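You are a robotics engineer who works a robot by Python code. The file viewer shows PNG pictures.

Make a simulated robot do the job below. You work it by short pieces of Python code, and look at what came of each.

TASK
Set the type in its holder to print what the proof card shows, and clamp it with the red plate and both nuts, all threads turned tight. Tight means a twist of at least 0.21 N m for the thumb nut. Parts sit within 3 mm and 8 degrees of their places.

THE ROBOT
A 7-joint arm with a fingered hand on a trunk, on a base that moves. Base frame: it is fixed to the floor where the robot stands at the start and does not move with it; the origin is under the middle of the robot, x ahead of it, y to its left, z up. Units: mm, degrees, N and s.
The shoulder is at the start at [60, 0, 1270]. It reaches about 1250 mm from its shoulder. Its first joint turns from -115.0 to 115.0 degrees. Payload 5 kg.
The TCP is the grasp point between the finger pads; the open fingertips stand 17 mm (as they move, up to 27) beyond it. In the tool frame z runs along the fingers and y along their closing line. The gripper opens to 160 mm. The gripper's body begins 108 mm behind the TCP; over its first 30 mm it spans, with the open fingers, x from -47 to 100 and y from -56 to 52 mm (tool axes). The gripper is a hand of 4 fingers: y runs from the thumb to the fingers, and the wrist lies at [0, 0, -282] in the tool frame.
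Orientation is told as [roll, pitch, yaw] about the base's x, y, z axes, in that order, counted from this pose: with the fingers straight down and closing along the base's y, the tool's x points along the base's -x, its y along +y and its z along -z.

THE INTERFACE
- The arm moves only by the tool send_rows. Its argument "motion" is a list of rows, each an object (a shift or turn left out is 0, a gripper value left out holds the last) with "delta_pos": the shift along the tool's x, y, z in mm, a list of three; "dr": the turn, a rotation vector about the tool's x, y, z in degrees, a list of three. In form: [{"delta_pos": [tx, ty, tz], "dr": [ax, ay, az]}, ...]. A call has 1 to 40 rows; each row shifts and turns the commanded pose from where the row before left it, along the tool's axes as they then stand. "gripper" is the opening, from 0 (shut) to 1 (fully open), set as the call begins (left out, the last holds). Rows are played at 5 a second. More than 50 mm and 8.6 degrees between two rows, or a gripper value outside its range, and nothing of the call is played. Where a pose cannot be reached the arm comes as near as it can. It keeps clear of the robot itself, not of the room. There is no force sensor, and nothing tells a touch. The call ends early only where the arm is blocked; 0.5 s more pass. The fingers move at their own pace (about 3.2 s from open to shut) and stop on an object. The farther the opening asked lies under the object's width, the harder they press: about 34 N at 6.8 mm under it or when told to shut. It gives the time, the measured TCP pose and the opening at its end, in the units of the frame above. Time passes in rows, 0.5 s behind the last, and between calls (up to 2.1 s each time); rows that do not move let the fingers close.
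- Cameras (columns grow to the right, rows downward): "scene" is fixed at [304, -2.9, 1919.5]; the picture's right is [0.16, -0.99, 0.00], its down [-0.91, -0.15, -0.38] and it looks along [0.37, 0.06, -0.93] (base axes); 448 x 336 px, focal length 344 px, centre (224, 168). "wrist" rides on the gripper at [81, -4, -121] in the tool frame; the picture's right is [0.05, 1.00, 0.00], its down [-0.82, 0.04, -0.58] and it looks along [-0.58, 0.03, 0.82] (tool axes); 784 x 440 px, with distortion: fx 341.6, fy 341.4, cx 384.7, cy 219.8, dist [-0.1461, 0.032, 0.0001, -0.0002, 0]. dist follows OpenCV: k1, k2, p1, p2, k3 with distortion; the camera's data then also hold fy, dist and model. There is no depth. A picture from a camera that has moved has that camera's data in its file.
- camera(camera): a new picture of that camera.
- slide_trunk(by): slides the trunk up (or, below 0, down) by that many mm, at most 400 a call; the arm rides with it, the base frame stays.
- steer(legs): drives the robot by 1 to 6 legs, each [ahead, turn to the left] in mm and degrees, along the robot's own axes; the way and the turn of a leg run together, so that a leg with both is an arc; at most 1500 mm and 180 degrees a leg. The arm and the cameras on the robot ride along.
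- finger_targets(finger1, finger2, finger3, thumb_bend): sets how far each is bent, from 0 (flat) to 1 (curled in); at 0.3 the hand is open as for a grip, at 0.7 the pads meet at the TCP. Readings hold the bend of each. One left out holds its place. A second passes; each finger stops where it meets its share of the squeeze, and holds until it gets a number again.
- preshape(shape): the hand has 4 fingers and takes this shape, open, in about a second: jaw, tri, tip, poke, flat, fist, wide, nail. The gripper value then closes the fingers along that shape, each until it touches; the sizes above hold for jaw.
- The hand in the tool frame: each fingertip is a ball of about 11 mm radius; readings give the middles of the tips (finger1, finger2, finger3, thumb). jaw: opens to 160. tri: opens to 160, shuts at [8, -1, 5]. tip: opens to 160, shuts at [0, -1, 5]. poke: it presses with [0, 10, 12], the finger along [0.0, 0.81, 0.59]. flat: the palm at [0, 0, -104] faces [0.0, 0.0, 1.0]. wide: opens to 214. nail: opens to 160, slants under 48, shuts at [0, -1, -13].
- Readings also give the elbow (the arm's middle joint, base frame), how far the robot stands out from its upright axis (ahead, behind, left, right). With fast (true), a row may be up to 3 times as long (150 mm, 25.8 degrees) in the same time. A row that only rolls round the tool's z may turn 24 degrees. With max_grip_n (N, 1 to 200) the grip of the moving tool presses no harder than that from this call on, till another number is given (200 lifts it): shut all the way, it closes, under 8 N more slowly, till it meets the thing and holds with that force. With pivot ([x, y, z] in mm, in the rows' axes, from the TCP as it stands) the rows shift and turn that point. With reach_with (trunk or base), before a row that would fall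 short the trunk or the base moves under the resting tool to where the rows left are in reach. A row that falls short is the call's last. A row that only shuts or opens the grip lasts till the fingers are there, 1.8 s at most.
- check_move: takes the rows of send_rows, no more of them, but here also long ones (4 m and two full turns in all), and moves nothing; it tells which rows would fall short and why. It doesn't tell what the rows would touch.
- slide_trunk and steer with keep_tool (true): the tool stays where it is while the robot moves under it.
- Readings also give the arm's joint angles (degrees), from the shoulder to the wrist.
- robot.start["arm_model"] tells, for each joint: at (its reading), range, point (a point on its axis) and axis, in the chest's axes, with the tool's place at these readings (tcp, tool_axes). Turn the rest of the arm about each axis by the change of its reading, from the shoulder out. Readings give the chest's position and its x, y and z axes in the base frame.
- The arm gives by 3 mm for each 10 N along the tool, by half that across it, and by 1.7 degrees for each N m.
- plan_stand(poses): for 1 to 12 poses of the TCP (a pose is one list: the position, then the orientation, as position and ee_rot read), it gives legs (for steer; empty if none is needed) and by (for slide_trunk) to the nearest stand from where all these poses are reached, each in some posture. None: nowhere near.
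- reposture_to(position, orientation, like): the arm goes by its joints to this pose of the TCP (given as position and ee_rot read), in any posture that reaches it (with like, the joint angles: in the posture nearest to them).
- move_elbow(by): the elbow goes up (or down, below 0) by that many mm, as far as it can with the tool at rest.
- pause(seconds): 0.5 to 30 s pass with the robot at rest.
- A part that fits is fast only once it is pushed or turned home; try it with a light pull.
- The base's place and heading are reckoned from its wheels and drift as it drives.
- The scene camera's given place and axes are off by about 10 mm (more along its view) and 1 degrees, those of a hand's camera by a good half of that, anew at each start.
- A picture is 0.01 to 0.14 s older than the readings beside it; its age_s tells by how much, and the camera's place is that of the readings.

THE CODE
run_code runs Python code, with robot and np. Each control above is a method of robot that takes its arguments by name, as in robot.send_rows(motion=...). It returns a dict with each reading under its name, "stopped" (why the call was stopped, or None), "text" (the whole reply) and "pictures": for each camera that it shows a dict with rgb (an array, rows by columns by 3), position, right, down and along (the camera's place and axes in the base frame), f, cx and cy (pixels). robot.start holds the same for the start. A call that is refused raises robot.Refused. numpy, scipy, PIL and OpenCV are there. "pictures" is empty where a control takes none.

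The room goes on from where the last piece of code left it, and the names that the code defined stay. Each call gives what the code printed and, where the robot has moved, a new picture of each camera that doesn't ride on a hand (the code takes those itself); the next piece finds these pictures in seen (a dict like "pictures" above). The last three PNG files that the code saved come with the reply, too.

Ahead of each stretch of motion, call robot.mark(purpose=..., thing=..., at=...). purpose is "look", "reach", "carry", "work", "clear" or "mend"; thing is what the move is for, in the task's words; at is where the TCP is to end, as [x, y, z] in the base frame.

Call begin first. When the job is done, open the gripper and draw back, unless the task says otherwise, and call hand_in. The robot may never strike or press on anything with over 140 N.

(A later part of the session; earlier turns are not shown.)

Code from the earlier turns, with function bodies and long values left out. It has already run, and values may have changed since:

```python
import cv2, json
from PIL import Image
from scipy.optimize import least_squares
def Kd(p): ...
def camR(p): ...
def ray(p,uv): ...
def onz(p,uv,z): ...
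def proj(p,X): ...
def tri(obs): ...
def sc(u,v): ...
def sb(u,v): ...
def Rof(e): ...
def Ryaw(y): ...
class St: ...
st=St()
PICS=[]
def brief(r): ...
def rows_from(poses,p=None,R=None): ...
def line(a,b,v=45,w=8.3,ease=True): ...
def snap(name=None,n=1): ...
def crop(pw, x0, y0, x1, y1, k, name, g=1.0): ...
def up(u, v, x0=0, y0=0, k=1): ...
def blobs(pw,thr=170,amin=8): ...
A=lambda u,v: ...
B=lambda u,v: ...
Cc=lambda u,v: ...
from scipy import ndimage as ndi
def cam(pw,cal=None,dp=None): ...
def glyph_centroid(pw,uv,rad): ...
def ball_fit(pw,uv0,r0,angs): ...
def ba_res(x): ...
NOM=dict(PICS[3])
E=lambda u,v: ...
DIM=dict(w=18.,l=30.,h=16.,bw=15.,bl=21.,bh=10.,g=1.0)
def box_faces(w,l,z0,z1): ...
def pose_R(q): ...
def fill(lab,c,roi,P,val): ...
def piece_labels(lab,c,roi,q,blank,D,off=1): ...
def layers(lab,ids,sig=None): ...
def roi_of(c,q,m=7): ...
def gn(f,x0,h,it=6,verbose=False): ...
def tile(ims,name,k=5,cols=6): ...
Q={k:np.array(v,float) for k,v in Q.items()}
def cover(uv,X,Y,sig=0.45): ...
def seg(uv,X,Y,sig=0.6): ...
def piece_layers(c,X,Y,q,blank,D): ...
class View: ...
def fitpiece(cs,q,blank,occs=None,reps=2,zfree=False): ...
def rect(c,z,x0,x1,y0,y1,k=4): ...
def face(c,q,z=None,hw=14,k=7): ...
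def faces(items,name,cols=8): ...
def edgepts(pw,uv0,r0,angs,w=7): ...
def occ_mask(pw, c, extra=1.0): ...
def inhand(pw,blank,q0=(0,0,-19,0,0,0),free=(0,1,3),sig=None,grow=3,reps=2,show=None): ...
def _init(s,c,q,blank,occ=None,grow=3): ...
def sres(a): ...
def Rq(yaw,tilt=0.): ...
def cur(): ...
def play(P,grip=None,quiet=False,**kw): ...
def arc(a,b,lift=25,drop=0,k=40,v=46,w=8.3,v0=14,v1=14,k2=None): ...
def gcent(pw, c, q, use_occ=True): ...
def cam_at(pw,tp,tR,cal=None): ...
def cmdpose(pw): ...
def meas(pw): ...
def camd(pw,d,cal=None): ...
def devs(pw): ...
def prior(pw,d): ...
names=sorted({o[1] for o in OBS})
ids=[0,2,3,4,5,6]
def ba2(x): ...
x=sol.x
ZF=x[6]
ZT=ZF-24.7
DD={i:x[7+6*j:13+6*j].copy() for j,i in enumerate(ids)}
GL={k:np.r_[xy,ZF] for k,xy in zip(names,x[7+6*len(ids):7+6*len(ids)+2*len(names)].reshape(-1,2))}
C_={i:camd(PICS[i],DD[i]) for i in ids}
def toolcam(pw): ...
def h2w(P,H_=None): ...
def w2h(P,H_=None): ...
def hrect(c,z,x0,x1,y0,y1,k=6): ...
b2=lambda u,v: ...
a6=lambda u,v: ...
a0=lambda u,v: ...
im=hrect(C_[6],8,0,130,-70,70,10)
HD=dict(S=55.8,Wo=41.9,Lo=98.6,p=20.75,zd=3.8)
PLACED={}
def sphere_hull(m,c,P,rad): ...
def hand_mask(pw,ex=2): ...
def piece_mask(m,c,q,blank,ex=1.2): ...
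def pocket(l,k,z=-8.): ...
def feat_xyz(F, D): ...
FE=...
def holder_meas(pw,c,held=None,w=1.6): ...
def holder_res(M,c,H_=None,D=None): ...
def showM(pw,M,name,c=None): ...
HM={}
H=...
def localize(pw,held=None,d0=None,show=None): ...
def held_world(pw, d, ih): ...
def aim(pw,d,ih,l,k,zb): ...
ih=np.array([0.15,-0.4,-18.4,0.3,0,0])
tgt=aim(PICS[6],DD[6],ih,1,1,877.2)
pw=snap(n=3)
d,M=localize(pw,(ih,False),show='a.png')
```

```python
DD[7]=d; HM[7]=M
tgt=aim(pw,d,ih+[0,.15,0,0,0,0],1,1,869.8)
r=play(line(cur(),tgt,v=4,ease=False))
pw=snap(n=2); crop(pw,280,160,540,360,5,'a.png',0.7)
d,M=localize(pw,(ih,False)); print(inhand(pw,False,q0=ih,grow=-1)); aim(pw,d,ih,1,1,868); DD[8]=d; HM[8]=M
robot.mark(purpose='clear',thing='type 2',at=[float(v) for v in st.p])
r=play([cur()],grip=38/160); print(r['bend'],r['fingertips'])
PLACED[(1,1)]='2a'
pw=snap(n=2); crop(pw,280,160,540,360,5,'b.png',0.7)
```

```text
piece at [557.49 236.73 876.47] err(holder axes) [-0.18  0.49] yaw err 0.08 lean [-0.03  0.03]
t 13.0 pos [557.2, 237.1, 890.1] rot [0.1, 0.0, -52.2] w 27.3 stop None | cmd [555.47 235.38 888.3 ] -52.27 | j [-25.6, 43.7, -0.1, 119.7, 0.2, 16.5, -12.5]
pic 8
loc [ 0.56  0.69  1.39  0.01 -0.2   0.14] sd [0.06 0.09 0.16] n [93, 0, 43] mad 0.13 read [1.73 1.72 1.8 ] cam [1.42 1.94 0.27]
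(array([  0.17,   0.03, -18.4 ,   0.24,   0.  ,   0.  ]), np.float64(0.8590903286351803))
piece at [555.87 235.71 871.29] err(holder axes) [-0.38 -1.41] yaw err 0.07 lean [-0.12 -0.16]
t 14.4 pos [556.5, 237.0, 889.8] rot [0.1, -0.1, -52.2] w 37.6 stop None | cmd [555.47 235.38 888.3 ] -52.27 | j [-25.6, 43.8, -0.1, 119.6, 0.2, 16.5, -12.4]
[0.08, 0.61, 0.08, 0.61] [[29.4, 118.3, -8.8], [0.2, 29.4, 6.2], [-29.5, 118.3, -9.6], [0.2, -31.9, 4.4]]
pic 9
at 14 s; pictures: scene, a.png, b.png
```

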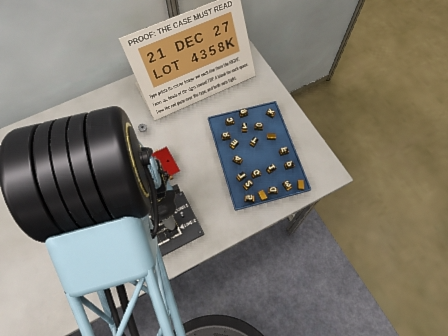

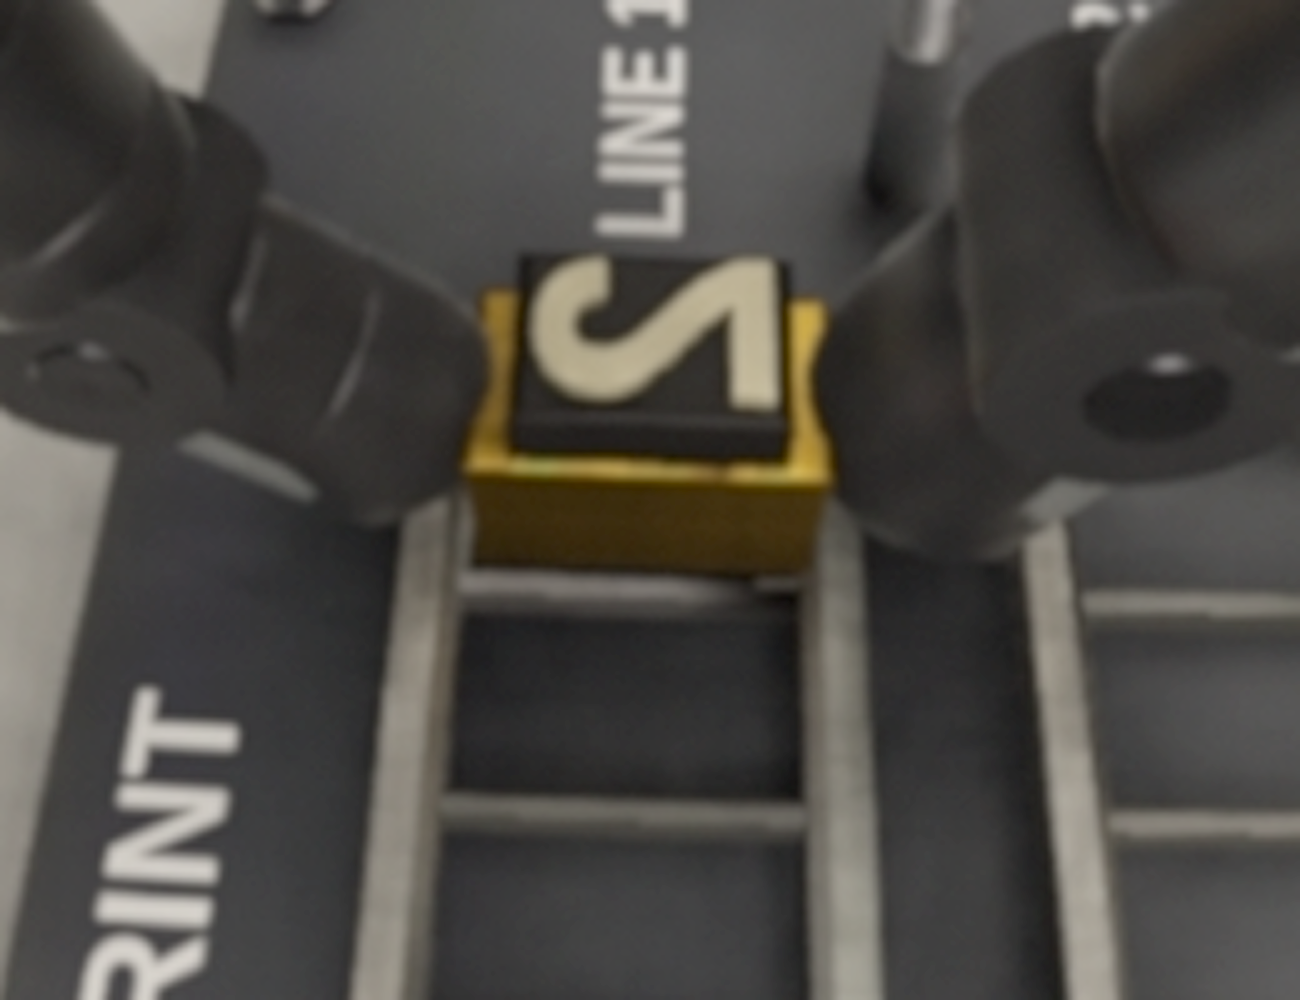

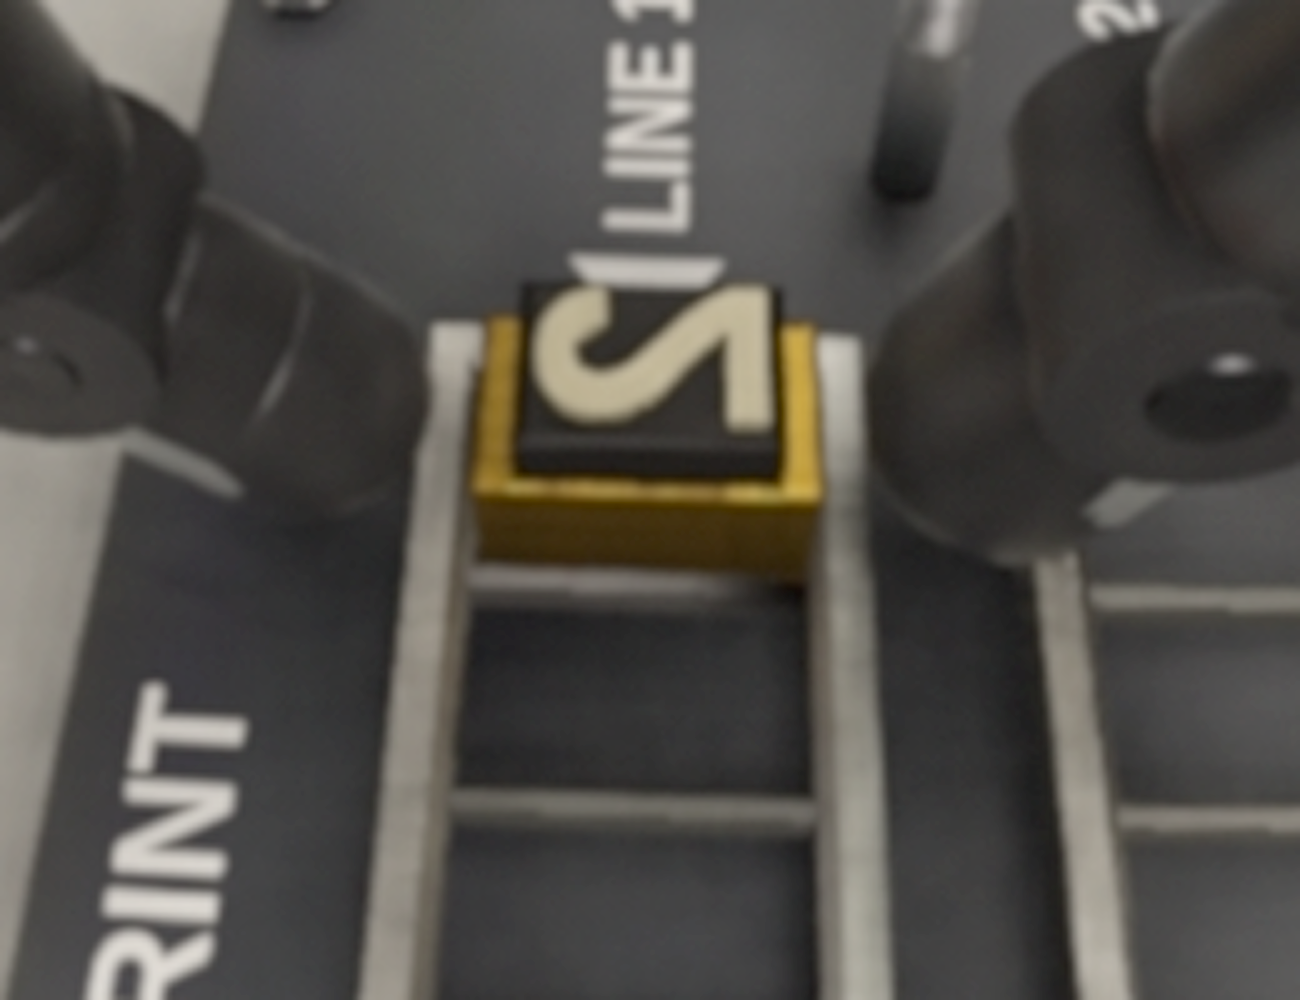

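```python
pw=PICS[9]; d,M=localize(pw); DD[9]=d; HM[9]=M
def seat(pw,d,l,k,show=None):
    c=camd(pw,d); q=np.r_[pocket(l,k),0,0]; nm=PLACED[(l,k)]; oc=hand_mask(pw,0)>0
    for rep in range(2):
        v=View(c,q,nm[0]=='b',oc,-1)
        a,r_,J=gn(v.res,q,[.1,.1,.1,.3,.3,.3],it=5); q=a
    return w2h(q[:3])[0]-w2h(pocket(l,k)[:3])[0],q[3]-H[3],q[4:]
print(seat(pw,d,1,1))
ims=[hrect(camd(PICS[i],DD[i]),2,0,150,90,200,4) for i in(6,7,8,9)]
Image.fromarray((255*(np.vstack([np.hstack(ims[:2]),np.hstack(ims[2:])])/255)**.7).astype(np.uint8)).save('a.png')
crop(PICS[8],0,100,300,440,3,'b.png',.7); crop(PICS[9],0,100,300,440,3,'c.png',.7)
```

```text
loc [ 0.94  1.37  0.86 -0.   -0.14  0.14] sd [0.05 0.08 0.15] n [93, 0, 48] mad 0.11 read [1.03 1.62 1.5 ] cam [2.35 2.99 1.08]
(array([ 6.1 ,  2.42, -1.66]), np.float64(3.2339055415559486), array([  6.71, -11.02]))
at 14 s; pictures: a.png, b.png, c.png
```

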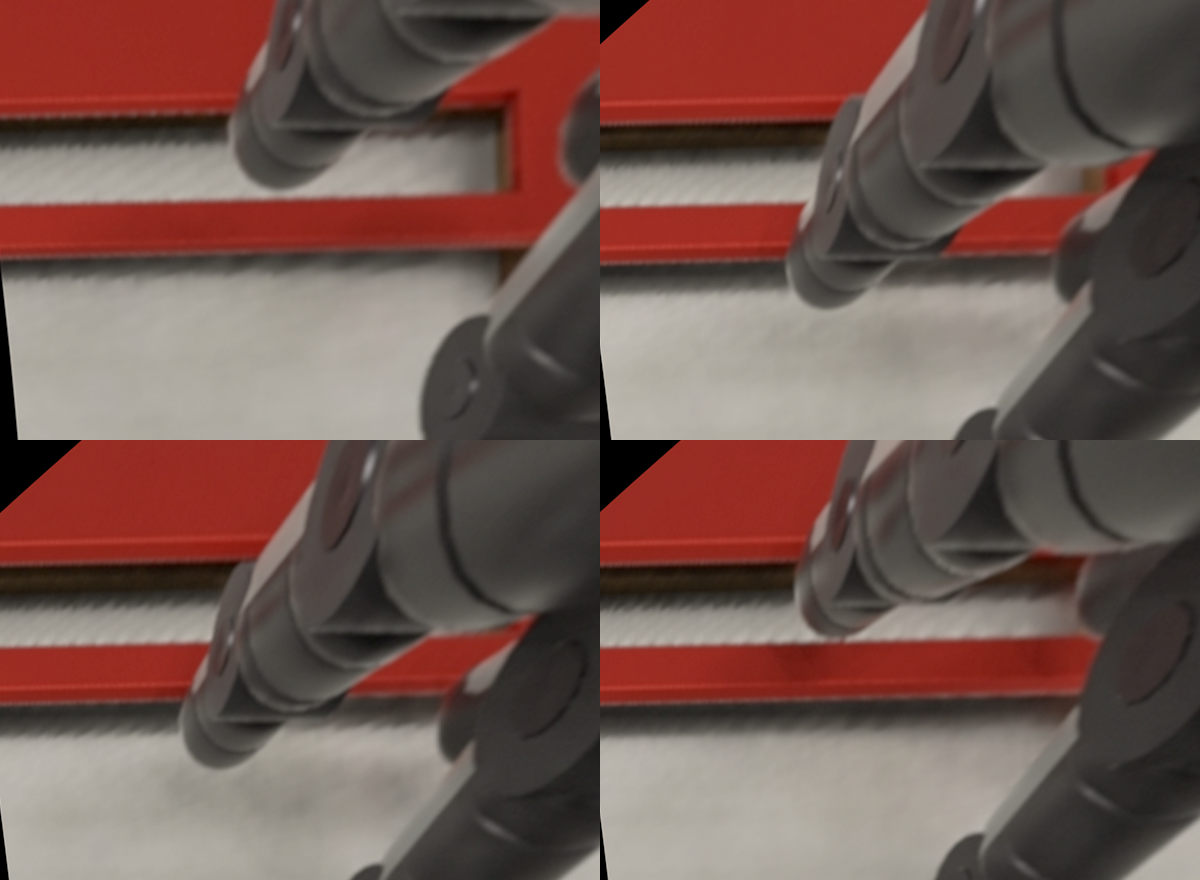

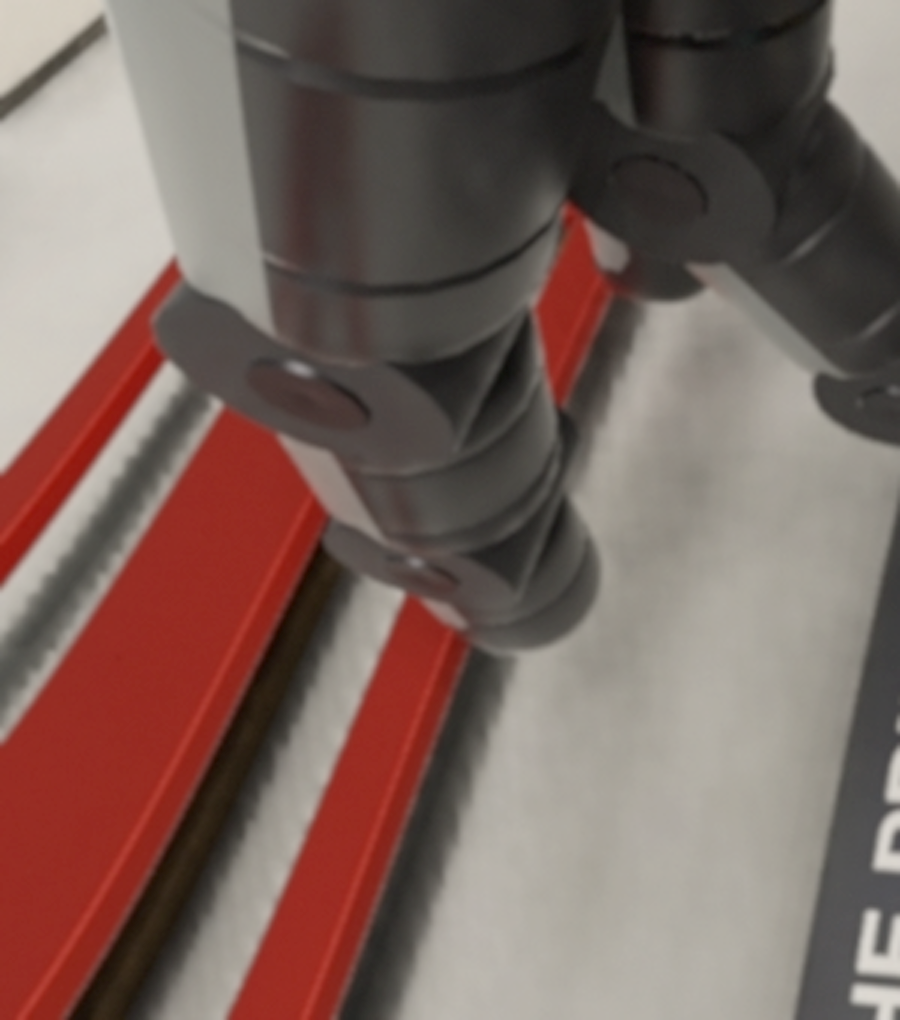

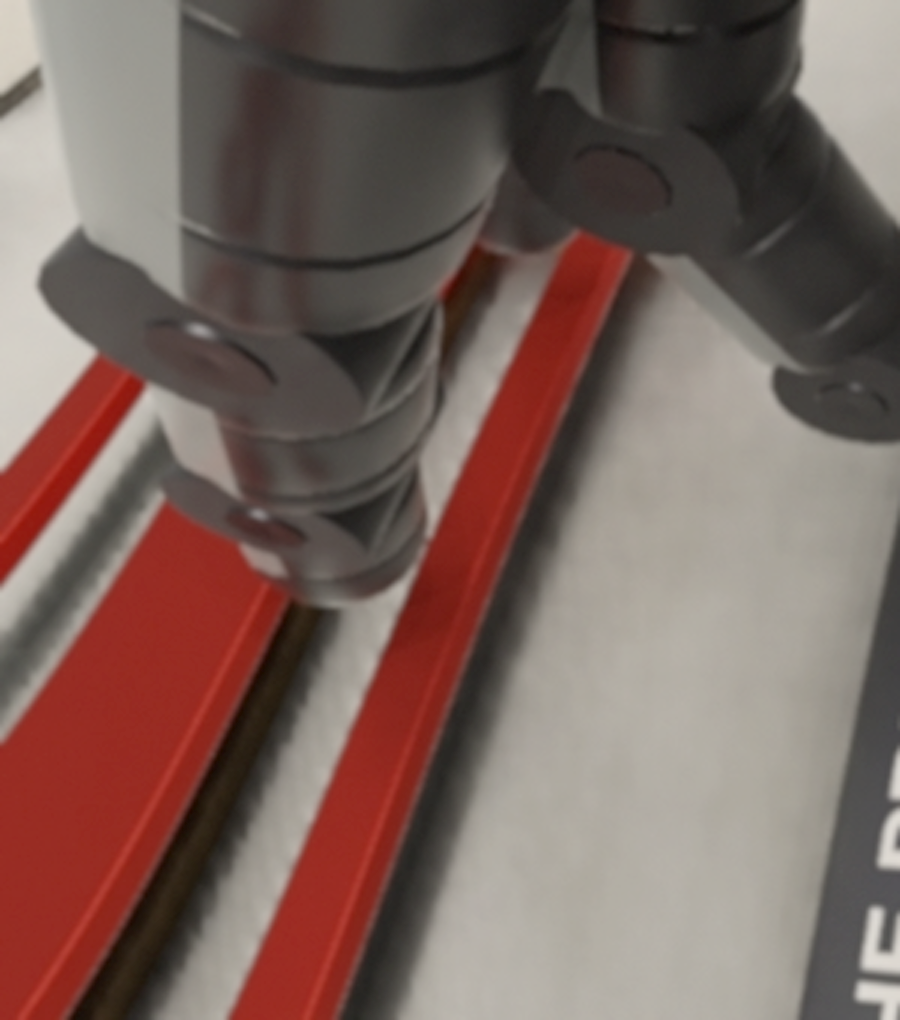

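```python
C_.update({i:camd(PICS[i],DD[i]) for i in DD})
use={'2a':(2,3,4),'1':(2,3,4,5),'G':(2,3,5),'L':(2,3),'P':(2,3,4,5),'b3':(2,3,4,5),'O':(2,3,4,5),'T':(3,4,5),'C':(2,3),'K':(2,3,4),'7':(2,3,4,5),'F':(2,),'2b':(2,),'5':(2,),'D':(2,),'3':(2,),'8':(2,3,4),'4':(3,4,5),'b1':(2,),'b2':(2,),'E':(6,)}
GO={}
for k,ii in use.items():
    Q[k][2]=ZT
    Q[k],e,V=fitpiece([C_[i] for i in ii],Q[k],k[0]=='b',[hand_mask(PICS[i],-1)>0 if k in'CE' else None for i in ii])
    if k in GL: GO[k]=((GL[k]-Q[k][:3])@pose_R(Q[k]))[:2]
    print(k,Q[k],round(e,2),GO.get(k))
def seat(pw,d,l,k):
    nm=PLACED[(l,k)]; g=gcent(pw,camd(pw,d),pocket(l,k))
    return None if g is None else g[1]-GO[nm]
print('seat',seat(PICS[9],DD[9],1,1),'held',seat(PICS[8],DD[8],1,1))
faces([(k,C_[use[k][-1]],Q[k]) for k in Q if k[0]!='b' and k in use],'b.png')
# tray outline
TR=np.array([tri([(C_[2],B(122,1072)),(C_[0],A(122,1120)),(C_[6],up(1645,695,270,0,7))])[0],tri([(C_[2],B(1672,592)),(C_[0],A(975,828))])[0],tri([(C_[2],Cc(1020,58)),(C_[0],A(703,103)),(C_[4],up(926,108,0,0,2))])[0]]); TR=np.vstack([TR,TR[0]+TR[2]-TR[1]]); print(TR)
```

```text
2a [804.58 -32.7  856.06   6.93] 0.76 [-0.3  -0.61]
1 [769.44 -67.21 856.06  44.13] 1.06 [ 0.83 -1.14]
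G [743.19 -20.32 856.06 391.82] 1.27 [0.31 0.09]
L [725.92  25.99 856.06 226.66] 0.87 [ 2.59 -2.71]
P [ 792.44 -124.29  856.06   26.41] 0.84 [1.47 1.22]
b3 [892.72 -52.71 856.06   4.8 ] 0.56 None
O [923.6   -4.38 856.06   6.42] 0.87 [-0.09  0.11]
T [859.91   3.28 856.06  64.95] 0.73 [0.37 1.99]
C [926.45  99.31 856.06 204.17] 1.03 [ 1.55 -0.17]
K [985.42 -39.2  856.06 154.87] 0.92 [ 1.92 -0.31]
7 [910.04  43.95 856.06 100.74] 1.04 [0.22 1.4 ]
F [ 841.36 -101.42  856.06   26.47] 0.63 [2.11 1.26]
2b [699.85   0.07 856.06  51.06] 0.68 [-0.08 -0.27]
5 [654.19  -9.98 856.06   9.91] 0.82 [0.27 0.42]
D [693.72 -80.19 856.06 191.24] 0.95 [0.56 0.39]
3 [ 720.19 -124.26  856.06  -49.5 ] 0.82 [-0.5  -0.34]
8 [968.6   57.12 856.06  32.73] 1.91 None
4 [782.05  47.25 856.06 164.4 ] 0.97 [-0.8  -1.52]
b1 [ 729.59 -167.99  856.06   97.62] 0.75 None
b2 [673.28 -49.72 856.06 124.25] 1.01 None
E [839.71  70.94 856.06  62.15] 1.34 None
seat [ 3.15 -0.21] held [ 4.48 -1.31]
[[ 615.44   27.34  859.78]
 [ 724.49 -201.6   856.06]
 [1045.46  -50.87  857.35]
 [ 936.41  178.06  861.07]]
at 14 s; pictures: b.png
```

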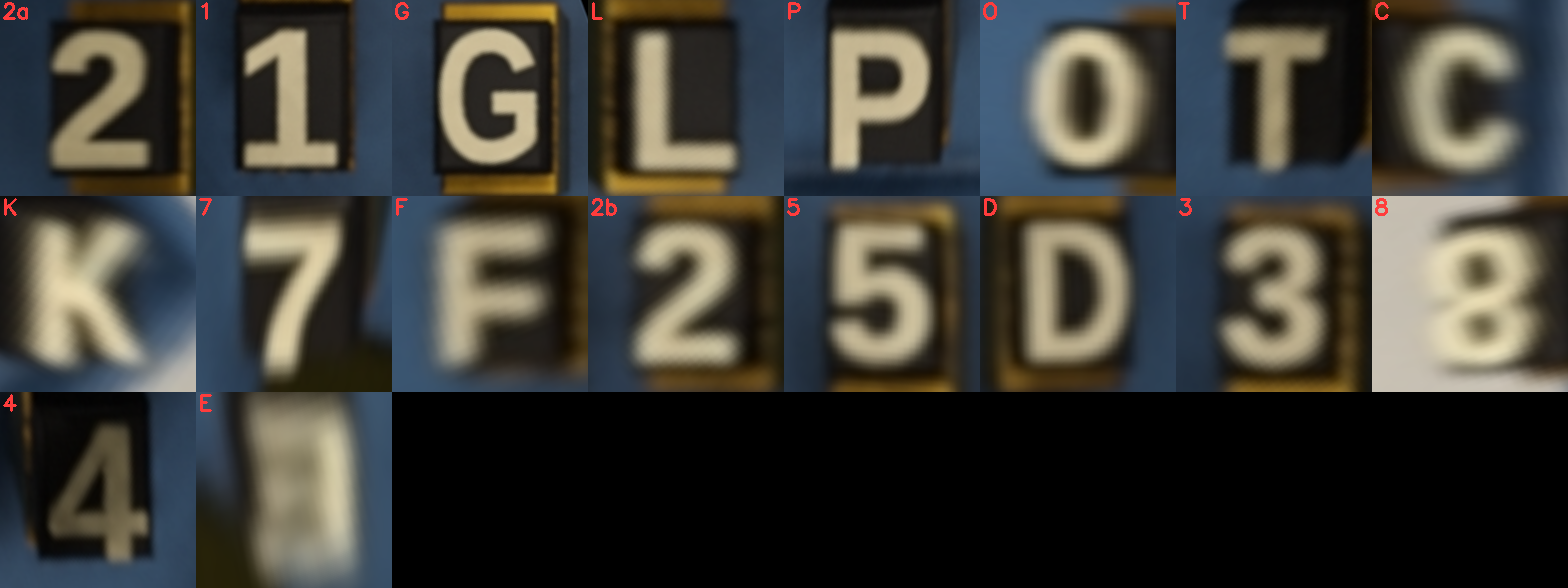

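```python
def wire(im,c,q,blank,x0,y0,k,col=(0,255,0)):
    for F in [box_faces(DIM['w'],DIM['l'],0,DIM['h'])]+([] if blank else [box_faces(DIM['bw'],DIM['bl'],DIM['h'],DIM['h']+DIM['bh'])]):
        for P,n in F:
            Pw=P@pose_R(q).T+q[:3]
            if (pose_R(q)@n)@(c['position']-Pw[0])>0:
                uv=np.array([783,439])-proj(c,Pw); cv2.polylines(im,[np.round(((uv-[x0,y0]+.5)*k-.5)*16).astype(np.int32)],True,col,1,cv2.LINE_AA,4)
def over(pw,c,items,x0,y0,x1,y1,k,g=.7):
    im=cv2.resize(np.ascontiguousarray(pw['rgb'][::-1,::-1][y0:y1,x0:x1]),None,fx=k,fy=k,interpolation=cv2.INTER_CUBIC); im=(255*(im/255.)**g).astype(np.uint8)
    for q,b in items: wire(im,c,np.array(q,float),b,x0,y0,k)
    return im
def seatfit(pw,d,l,k,free=(0,1,2,3)):
    c=camd(pw,d); q=np.r_[pocket(l,k),0,0]; nm=PLACED[(l,k)]; free=list(free)
    for rep in range(3):
        m=np.zeros((440,784),np.uint8); P=np.concatenate([f[0] for f in box_faces(DIM['w']+3,DIM['l']+1.5,DIM['h']-5,DIM['h'])]+[box_faces(DIM['bw'],DIM['bl']+2,0,DIM['h']+DIM['bh'])[4][0]])@pose_R(q).T+q[:3]
        cv2.fillConvexPoly(m,cv2.convexHull(np.round(proj(c,P)).astype(np.int32)),1)
        v=View(c,q,nm[0]=='b',m==0,1)
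        def f(a):
            z=q.copy(); z[free]=a; return v.res(z)
        a,r_,J=gn(f,q[free],np.array([.1,.1,.1,.3,.3,.3])[free],it=5); q[free]=a
    return q,np.r_[w2h(q[:3])[0]-w2h(pocket(l,k)[:3])[0],q[3]-H[3],q[4:],r_.std()]
qa,e=seatfit(PICS[9],DD[9],1,1); print(e)
qb,e=seatfit(PICS[9],DD[9],1,1,(0,1,3)); print(e)
X,Rp=held_world(PICS[8],DD[8],ih)
Image.fromarray(np.vstack([np.hstack([over(PICS[9],C_[9],[(pocket(1,1),False)],355,200,465,290,7),over(PICS[9],C_[9],[(qa,False)],355,200,465,290,7)]),np.hstack([over(PICS[8],C_[8],[(np.r_[X,H[3]],False)],355,200,465,290,7),over(PICS[9],C_[9],[],355,200,465,290,7)])])).save('a.png')
```

```text
[ 1.96 -0.02 -1.36  0.55  0.    0.    1.37]
[ 1.18 -0.08  0.    0.44  0.    0.    1.39]
at 14 s; pictures: a.png
```

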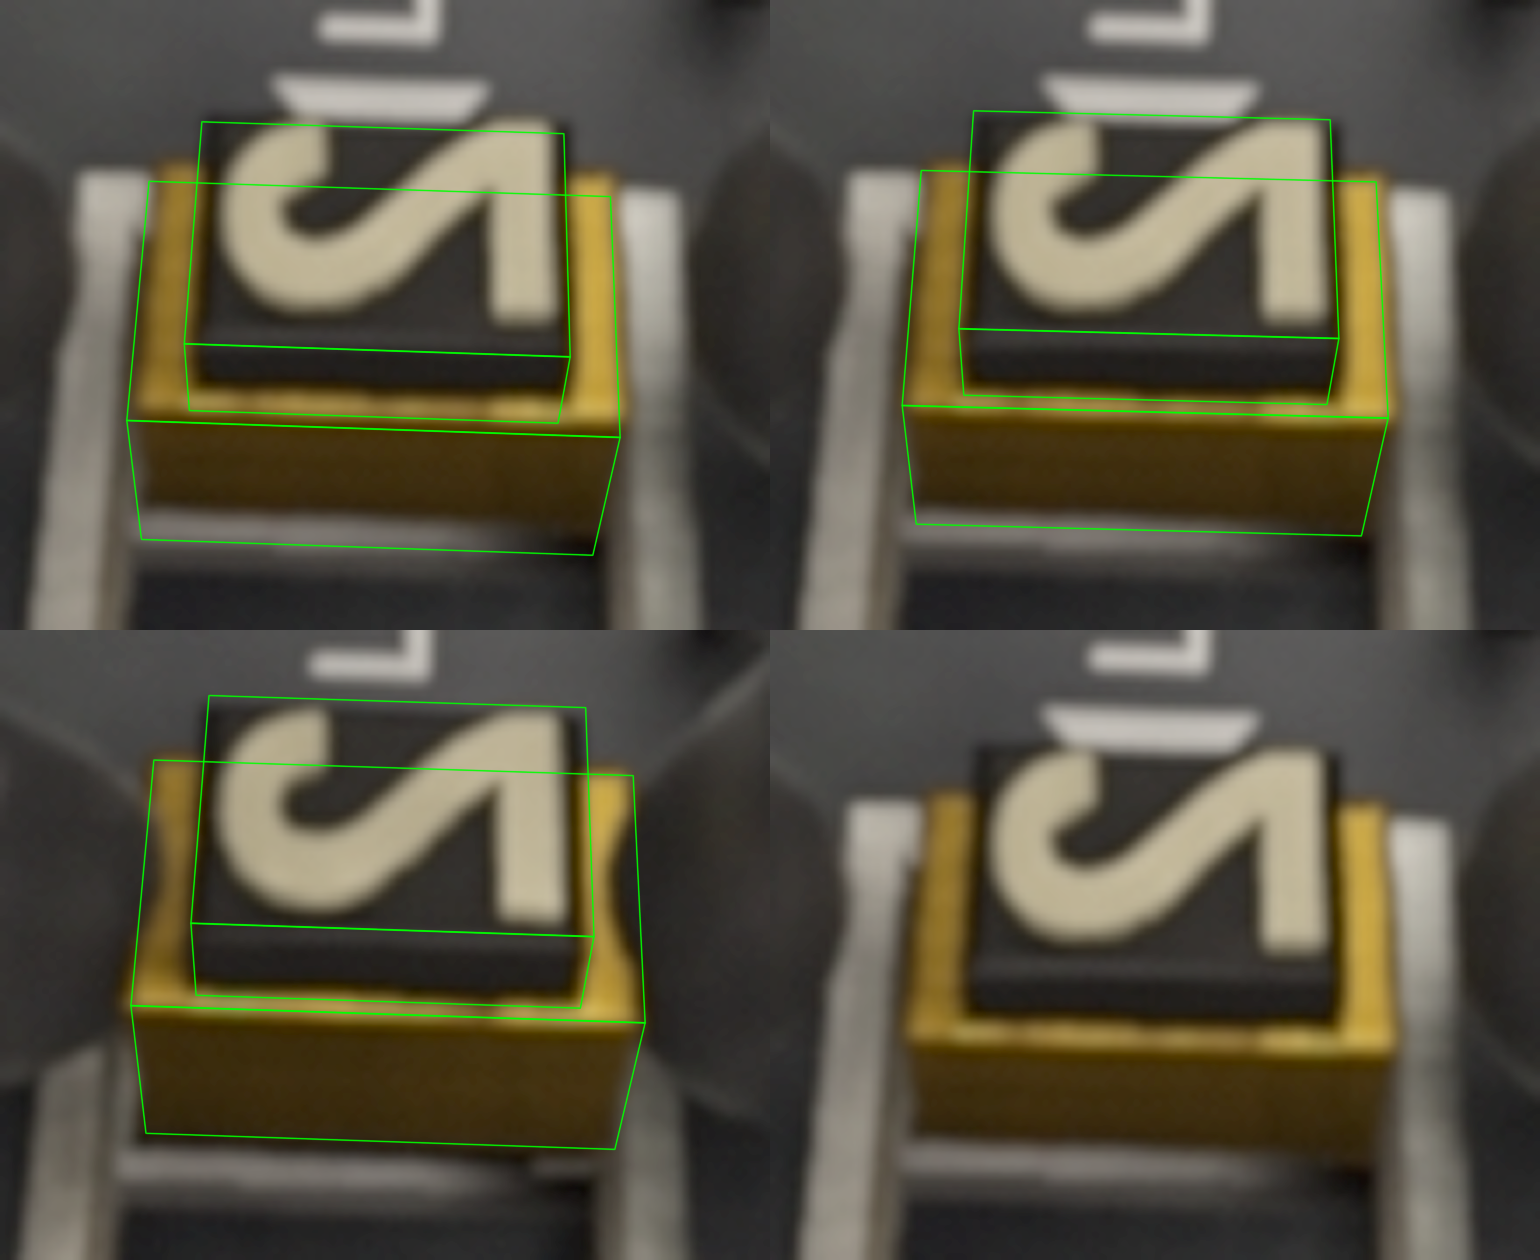

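```python
print('stud top',[w2h(tri(o)[0]) for o in ([(C_[7],up(945,299,0,0,2)),(C_[0],a0(290,842))],)], 'base',w2h(onz(C_[9],up(903,190,280,160,5),864.3)))
Q['E'][3]=242.; Q['R'][2]=ZT
TRAY=set(Q)-{'2a'}
def box_d(P,q,blank):
    L=(P-q[:3])@pose_R(q); out=[]
    for w,l,z0,z1 in [(DIM['w'],DIM['l'],0,DIM['h'])]+([] if blank else [(DIM['bw'],DIM['bl'],DIM['h'],DIM['h']+DIM['bh']+.7)]):
        e=np.maximum(np.abs(L-[0,0,(z0+z1)/2])-[w/2,l/2,(z1-z0)/2],0); out.append(np.linalg.norm(e,axis=1))
    return np.min(out,0)
def hand_spheres(o,spare=(125,-15)):
    S=[]
    def chain(pts,rs):
        for a,b,ra,rb in zip(pts[:-1],pts[1:],rs[:-1],rs[1:]):
            for t in np.linspace(0,1,7): S.append(np.r_[a+(b-a)*t,ra+(rb-ra)*t])
    f=np.array([0,o/2+10,6.3]); t=np.array([0,-o/2-12.3,4])
    chain([f,f+[0,19.5,-20],f+[0,33.5,-59]],[11.5,13,14]); chain([t,t+[0,-13,-19],t+[0,-35,-55]],[13,15,17])
    for x_ in(30,-30): chain([np.array([x_,spare[0],spare[1]]),np.array([x_,85,-55])],[11,13])
    return np.array(S)
def clear(k,pose,o,others,spare=(125,-15)):
    S=hand_spheres(o,spare); P=S[:,:3]@Rq(pose[3],pose[4]).T+pose[:3]
    res=sorted((round(float((box_d(P,q,n[0]=='b')-S[:,3]).min()),1),n) for n,q in others.items())[:2]
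    rim=np.vstack([np.linspace(TR[i],TR[(i+1)%4],150) for i in range(4)]); rim[:,2]=859
    res.append((round(float((np.linalg.norm(P[:,None]-rim[None],axis=2)-S[:,3:4]-3.5).min()),1),'rim'))
    return res
ORDER=[('1',1,2),('b3',1,3),('L',2,1),('O',2,2),('T',2,3),('b2',2,4),('D',1,4),('E',1,5),('C',1,6),('b1',1,7),('2b',1,8),('7',1,9),('4',2,5),('3',2,6),('5',2,7),('8',2,8),('K',2,9)]
left=set(TRAY); pl={'2a':pocket(1,1)}
for n,l,k in ORDER:
    left.discard(n); b=n[0]=='b'; h=19.5 if b else 31; o=38 if b else 32
    for yw in ([0,180] if b else [0]):
        ps=np.r_[Q[n][:2],ZT+h,Q[n][3]+yw,3]
        print(n,round((ps[3]+180)%360-180),clear(n,ps,o,{m:Q[m] for m in left}),clear(n,ps,o,{m:Q[m] for m in left},(95,4.7))[0])
    pk=pocket(l,k); print('     set',clear(n,np.r_[pk[:2],pk[2]+h+(7 if b else 0),pk[3],3],o,pl)[:2]); pl[n]=pk
```

```text
stud top [array([[124.04,   1.29,  33.59]])] base [[123.12   0.01  -7.81]]
1 44 [(1.7, 'G'), (6.8, 'P'), (40.6, 'rim')] (-4.5, 'L')
     set [(7.0, '2a'), (211.6, 'rim')]
b3 5 [(5.3, 'E'), (8.5, 'T'), (16.5, 'rim')] (-11.0, '7')
b3 -175 [(6.1, 'T'), (12.6, 'O'), (19.4, 'rim')] (6.1, 'T')
     set [(7.5, '1'), (23.7, '2a')]
L -133 [(1.9, 'G'), (19.5, '2b'), (15.1, 'rim')] (1.9, 'G')
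     set [(2.6, '2a'), (7.3, '1')]
O 6 [(0.7, '7'), (18.6, 'R'), (39.4, 'rim')] (-3.1, 'C')
     set [(2.6, '1'), (7.0, 'L')]
T 65 [(28.3, '4'), (30.7, '7'), (36.3, 'rim')] (3.2, '4')
     set [(5.9, 'b3'), (7.0, 'O')]
b2 124 [(-0.5, '2b'), (7.1, 'G'), (0.4, 'rim')] (-0.5, '2b')
b2 -56 [(1.8, '2b'), (9.3, 'G'), (-0.6, 'rim')] (1.2, 'G')
     set [(5.4, 'b3'), (7.5, 'T')]
D -169 [(4.4, '3'), (19.6, '5'), (14.3, 'rim')] (4.1, 'b1')
     set [(2.8, 'b2'), (4.7, 'T')]
E -118 [(15.5, '7'), (17.4, '8'), (23.8, 'rim')] (7.8, '7')
     set [(6.8, 'b2'), (7.0, 'D')]
C -156 [(7.3, '8'), (14.8, '7'), (27.6, 'rim')] (7.3, '8')
     set [(7.0, 'E'), (23.1, 'b2')]
b1 98 [(14.3, 'P'), (22.7, '3'), (-0.3, 'rim')] (14.3, 'P')
b1 -82 [(8.2, 'F'), (16.4, 'P'), (-1.3, 'rim')] (3.5, 'P')
     set [(7.5, 'C'), (23.7, 'E')]
2b 51 [(-4.4, 'G'), (12.0, '5'), (28.0, 'rim')] (-4.4, 'G')
     set [(7.0, 'b1'), (23.4, 'C')]
7 101 [(4.5, '8'), (16.7, '4'), (39.2, 'rim')] (4.5, '8')
     set [(7.0, '2b'), (23.4, 'b1')]
4 164 [(22.5, 'G'), (33.5, 'P'), (22.3, 'rim')] (4.1, 'G')
     set [(2.6, 'E'), (7.0, 'b2')]
3 -49 [(25.3, 'F'), (26.6, 'P'), (6.2, 'rim')] (9.8, 'F')
     set [(2.6, 'C'), (7.0, '4')]
5 10 [(60.9, 'G'), (116.8, 'P'), (8.8, 'rim')] (60.9, 'G')
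     set [(5.9, 'b1'), (7.0, '3')]
8 33 [(29.8, 'R'), (36.3, 'K'), (13.3, 'rim')] (13.3, 'R')
     set [(2.6, '2b'), (7.0, '5')]
K 155 [(55.6, 'F'), (94.0, 'P'), (15.1, 'rim')] (52.7, 'F')
     set [(2.6, '7'), (7.0, '8')]
at 14 s; pictures: none, as the robot has not moved
```

```python
def tray_loc(pw,d0=None):
    d=np.array(devs(pw)[0]*.5+devs(pw)[1]*.5) if d0 is None else np.array(d0,float)
    hm=hand_mask(pw,0)
    for rep in range(2):
        c=camd(pw,d); ob=[]
        for k in TRAY:
            if k not in GL: continue
            P=box_faces(18,24,0,24.7)[4][0]@pose_R(Q[k]).T+Q[k][:3]; nn=(P-c['position'])@camR(c)
            if nn[:,2].min()<30 or np.max(np.linalg.norm(nn[:,:2],axis=1)/nn[:,2])>1.4: continue
            uv=np.round(proj(c,P)).astype(int)
            if uv.min()<0 or uv[:,0].max()>783 or uv[:,1].max()>439 or hm[uv[:,1],uv[:,0]].any(): continue
            g=gcent(pw,c,Q[k])
            if g is not None: ob.append((k,g[0]))
        if not ob: print('no signs'); return d,[]
        sol=least_squares(lambda a:np.r_[((proj(camd(pw,a),[GL[k] for k,_ in ob])-[u for _,u in ob])/.3).ravel(),prior(pw,a)],d,loss='cauchy',f_scale=2); d=sol.x
    print('tray loc',d,{k:round(float(e),1) for (k,_),e in zip(ob,np.linalg.norm(sol.fun[:2*len(ob)].reshape(-1,2),axis=1)*.3)},'read',devs(pw)[0][:3])
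    return d,ob
TOBS={}
DEV_T=np.array([.7,.7,-.1])
robot.mark(purpose='reach',thing='type 1',at=[769.4,-67.2,887])
tg=np.r_[Q['1'][:2],ZT+31+20,44.1,3]; tg[:3]-=DEV_T
P=arc(cur(),tg,lift=32,drop=0,k=35,k2=45); print(len(P),np.array(P)[:6,:3])
r=play(P,grip=32/160); print(r['bend'],r['fingertips'])
pw=snap(n=2); crop(pw,0,0,784,440,2,'c.png',0.7)
d,ob=tray_loc(pw); DD[len(PICS)-1]=d; TOBS[len(PICS)-1]=ob
print(fitpiece([camd(pw,d)],Q['1'],False,[occ_mask(pw,None)])[:2],Q['1'])
```

```text
14 [[555.47 235.38 903.74]
 [557.   233.21 925.24]
 [569.8  215.01 934.03]
 [587.4  189.97 939.06]
 [607.09 161.97 942.07]
 [627.88 132.4  943.65]]
t 17.7 pos [770.3, -68.6, 908.1] rot [3.2, -0.1, 44.5] w 32.6 stop None | cmd [768.74 -67.91 907.16] 44.1 | j [25.5, 56.4, 28.0, 92.0, -32.3, 42.3, -117.4]
[0.01, 0.62, 0.01, 0.62] [[30.0, 125.0, -15.0], [0.6, 26.1, 6.4], [-29.6, 125.2, -15.5], [0.2, -28.8, 3.8]]
pic 10
tray loc [ 1.48 -0.72  0.68  0.18 -0.03  0.39] {'7': 0.1, 'O': 0.2, '5': 0.2, 'P': 0.1, 'T': 0.2, '2b': 0.4, 'C': 2.6, '1': 0.6} read [ 1.56 -0.69  0.94]
(array([770.2 , -67.28, 856.06,  43.92]), np.float64(0.762099809775815)) [769.44 -67.21 856.06  44.13]
at 18 s; pictures: scene, c.png
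```

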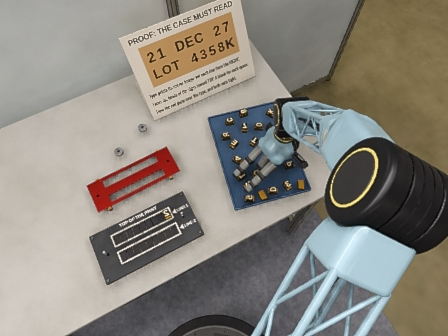

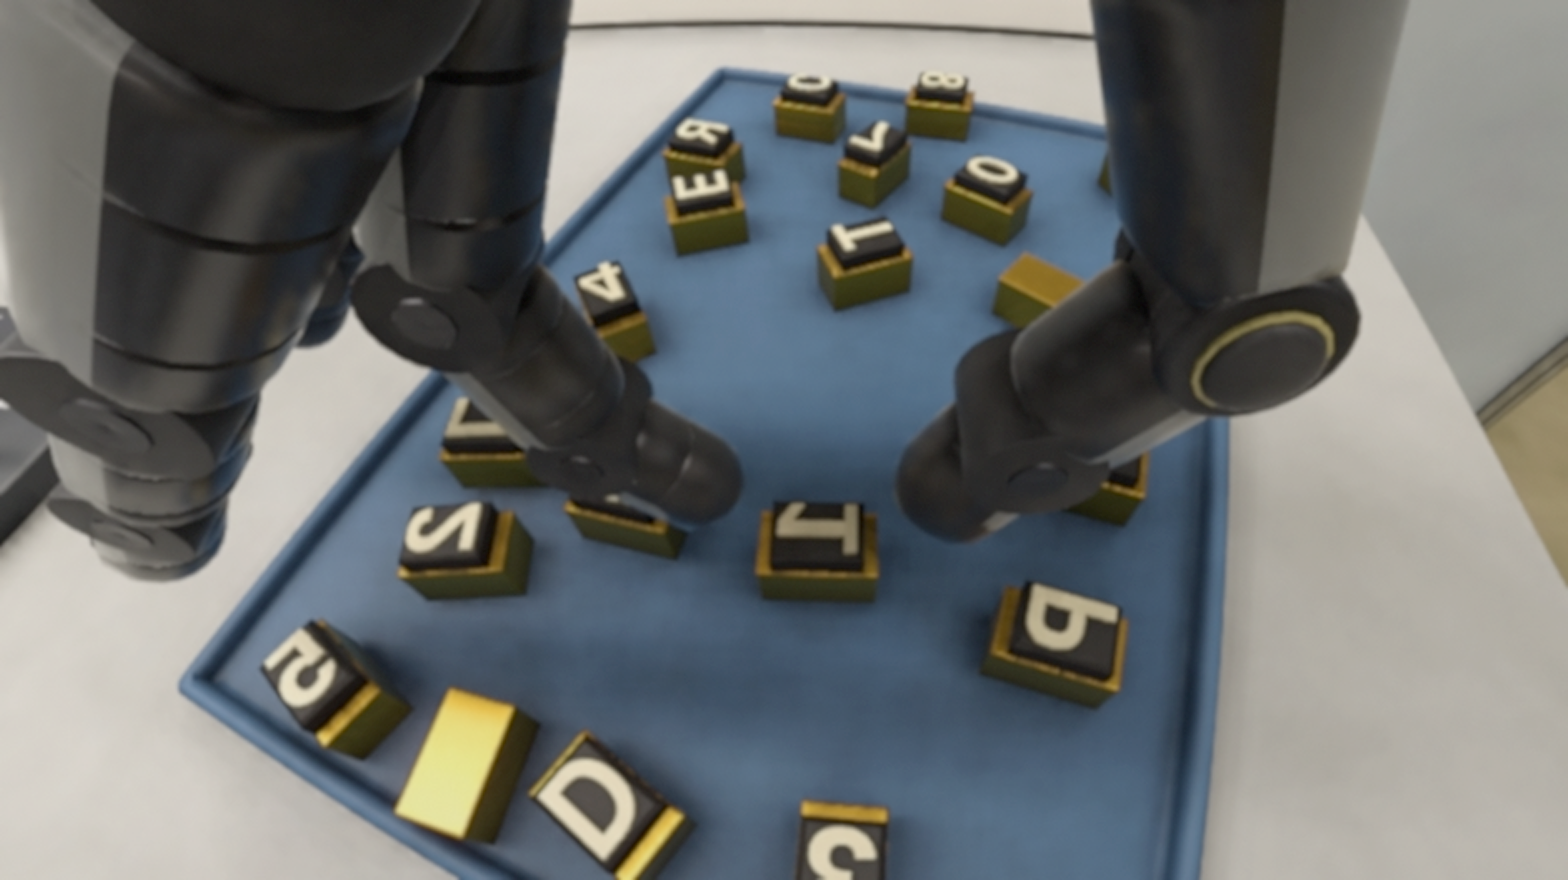

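```python
tg=np.r_[770.0,-67.3,ZT+31,44.0,3]; tg[:3]-=d[:3]; tg[3]-=d[5]
r=play(line(cur(),tg,v=12))
r=play([cur()],grip=0.08,max_grip_n=10); print(r['bend'],r['fingertips'])
pw=snap(n=2); crop(pw,280,160,540,330,6,'c.png',0.7)
d,ob=tray_loc(pw,d); DD[len(PICS)-1]=d; TOBS[len(PICS)-1]=ob
zb=ZT-camd(pw,d)['Tp'][2]
print(inhand(pw,False,q0=(0,0,zb,0,0,0),show='a.png'))
```

```text
t 18.6 pos [769.8, -66.0, 886.8] rot [3.2, -0.1, 43.8] w 32.6 stop None | cmd [768.52 -66.58 886.38] 43.61 | j [24.6, 58.0, 27.0, 91.8, -32.8, 40.6, -116.3]
t 19.9 pos [770.0, -66.0, 886.9] rot [3.0, 0.0, 43.8] w 20.4 stop None | cmd [768.52 -66.58 886.38] 43.61 | j [24.6, 57.9, 27.0, 91.8, -32.8, 40.6, -116.2]
[0.09, 0.66, 0.09, 0.65] [[29.4, 116.8, -7.1], [-0.3, 18.5, 6.3], [-30.4, 116.8, -8.0], [-0.3, -23.0, 3.3]]
pic 11
tray loc [ 0.92  0.69 -0.05  0.05 -0.1   0.18] {'7': 0.1, 'O': 0.3, 'P': 0.1, 'T': 0.1, '2b': 0.1, 'C': 2.2} read [1.48 0.58 0.52]
(array([ -0.46,  -0.24, -30.27,   0.15,   0.  ,   0.  ]), np.float64(0.6503186738872874))
at 20 s; pictures: scene, c.png, a.png
```

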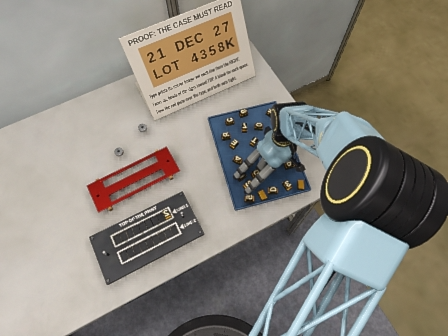

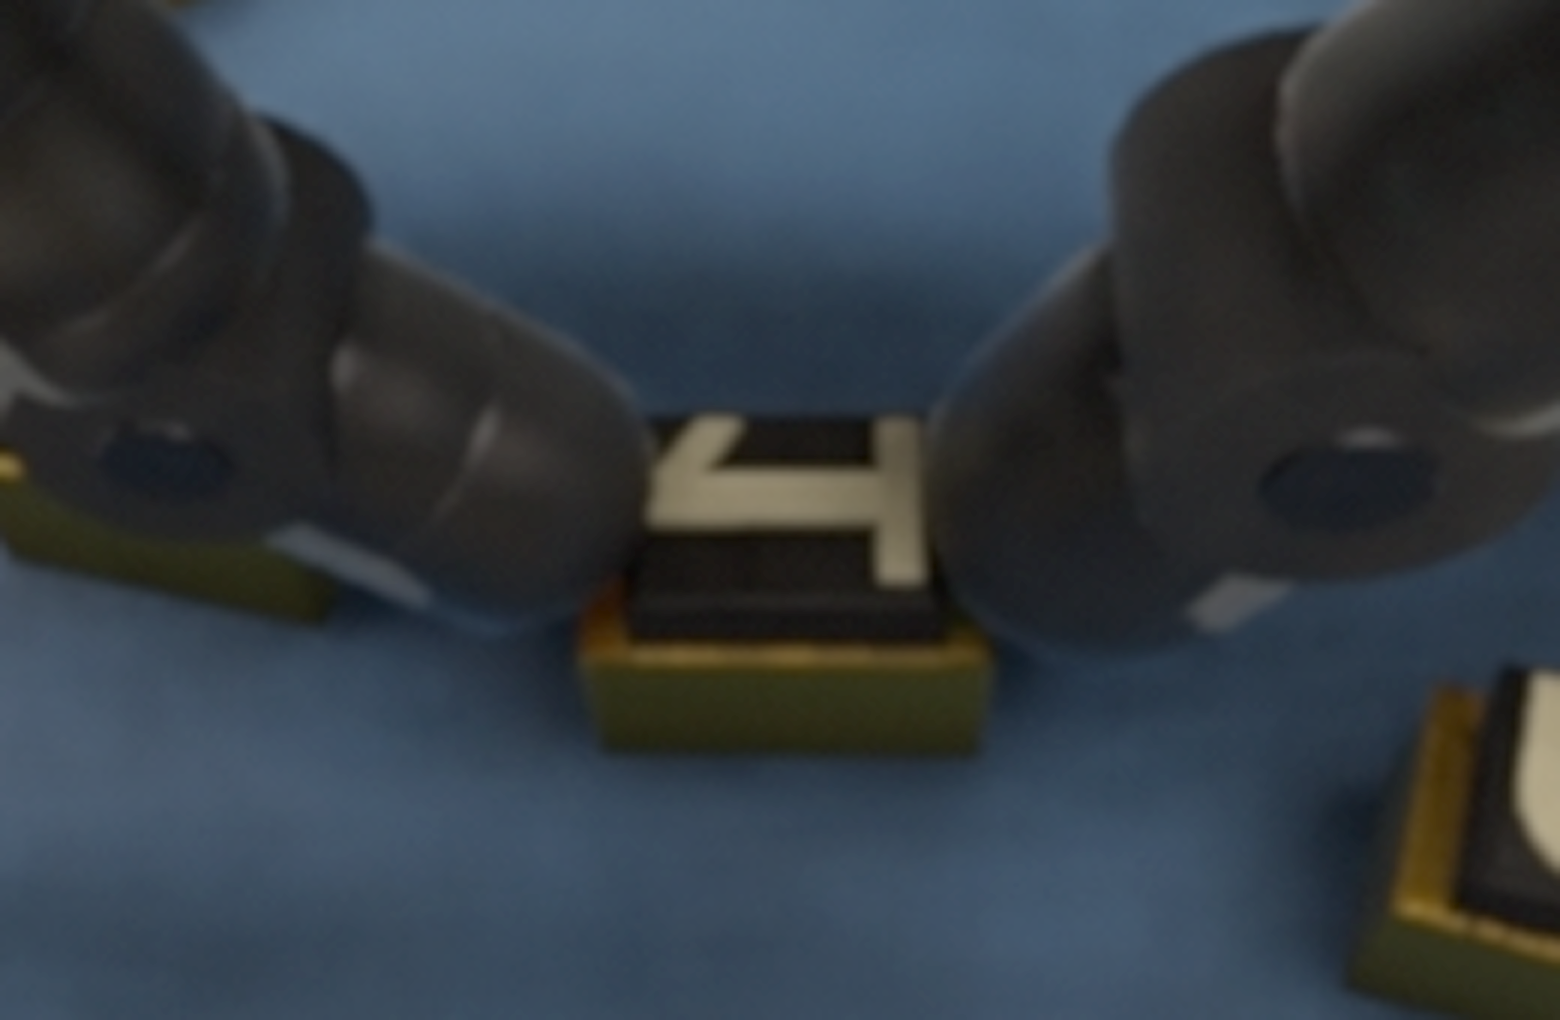

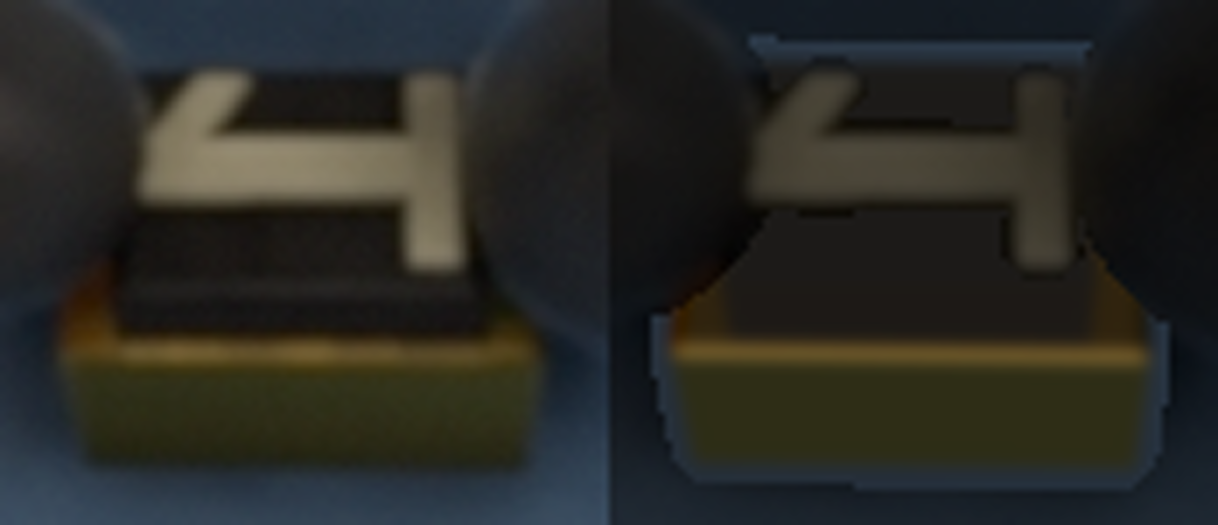

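```python
ih=inhand(pw,False,q0=(0,0,zb,0,0,0))[0]; GRIP=pw
TRAY.discard('1')
DEV_H=np.array([1.7,1.1,0.1])
def hover_pose(ih,l,k,zb,tilt=3,flip=0):
    T=pocket(l,k); yaw=T[3]-ih[3]+flip; R=pose_R([0,0,0,yaw])
    return np.r_[np.r_[T[:2],zb]-R@ih[:3]-DEV_H+pose_R(H)@[-.4,0,0],yaw,tilt]
tg=hover_pose(ih,1,2,878)
P=arc(cur(),tg,lift=34,drop=18,k=30,k2=35,v1=9); print(len(P),np.array(P)[:,2])
robot.mark(purpose='carry',thing='type 1',at=[float(tg[0]),float(tg[1]),895])
r=play(P); print(r['bend'],r['fingertips'])
pw=snap(n=2); crop(pw,250,160,620,440,4,'c.png',0.7)
d,M=localize(pw,(ih,False),show='b.png'); DD[len(PICS)-1]=d; HM[len(PICS)-1]=M
print(ih); print(inhand(pw,False,q0=ih,grow=-1,show='a.png')); print(inhand(GRIP,False,q0=ih,grow=-1)); aim(pw,d,ih,1,2,868)
```

```text
15 [901.69 923.8  932.55 938.18 942.17 945.01 946.89 947.88 947.96 947.02 944.84 940.89 933.85 919.09 908.17]
t 23.6 pos [544.1, 252.6, 909.3] rot [3.0, -0.2, -51.8] w 13.6 stop None | cmd [542.96 251.59 908.17] -52.05 | j [-27.3, 40.7, 0.1, 122.8, 1.2, 13.6, -12.0]
[0.02, 0.67, 0.02, 0.66] [[29.6, 123.7, -15.0], [-0.1, 17.7, 6.5], [-30.0, 124.9, -14.6], [-0.2, -19.2, 4.1]]
pic 12
loc [-0.25  0.48  1.1  -0.17 -0.22  0.27] sd [0.09 0.11 0.17] n [104, 0, 45] mad 0.09 read [1.14 1.01 1.13] cam [0.8  1.27 0.19]
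[ -0.46  -0.24 -30.27   0.15   0.     0.  ]
(array([ -1.73,   1.04, -30.27,   7.  ,   0.  ,   0.  ]), np.float64(0.8595566501385237))
(array([ -0.4 ,  -0.18, -30.27,   0.17,   0.  ,   0.  ]), np.float64(0.6048616332923543))
piece at [542.34 252.19 878.99] err(holder axes) [-0.97 -1.88] yaw err 0.27 lean [-0.27 -0.07]
at 24 s; pictures: scene, c.png, b.png, a.png
```

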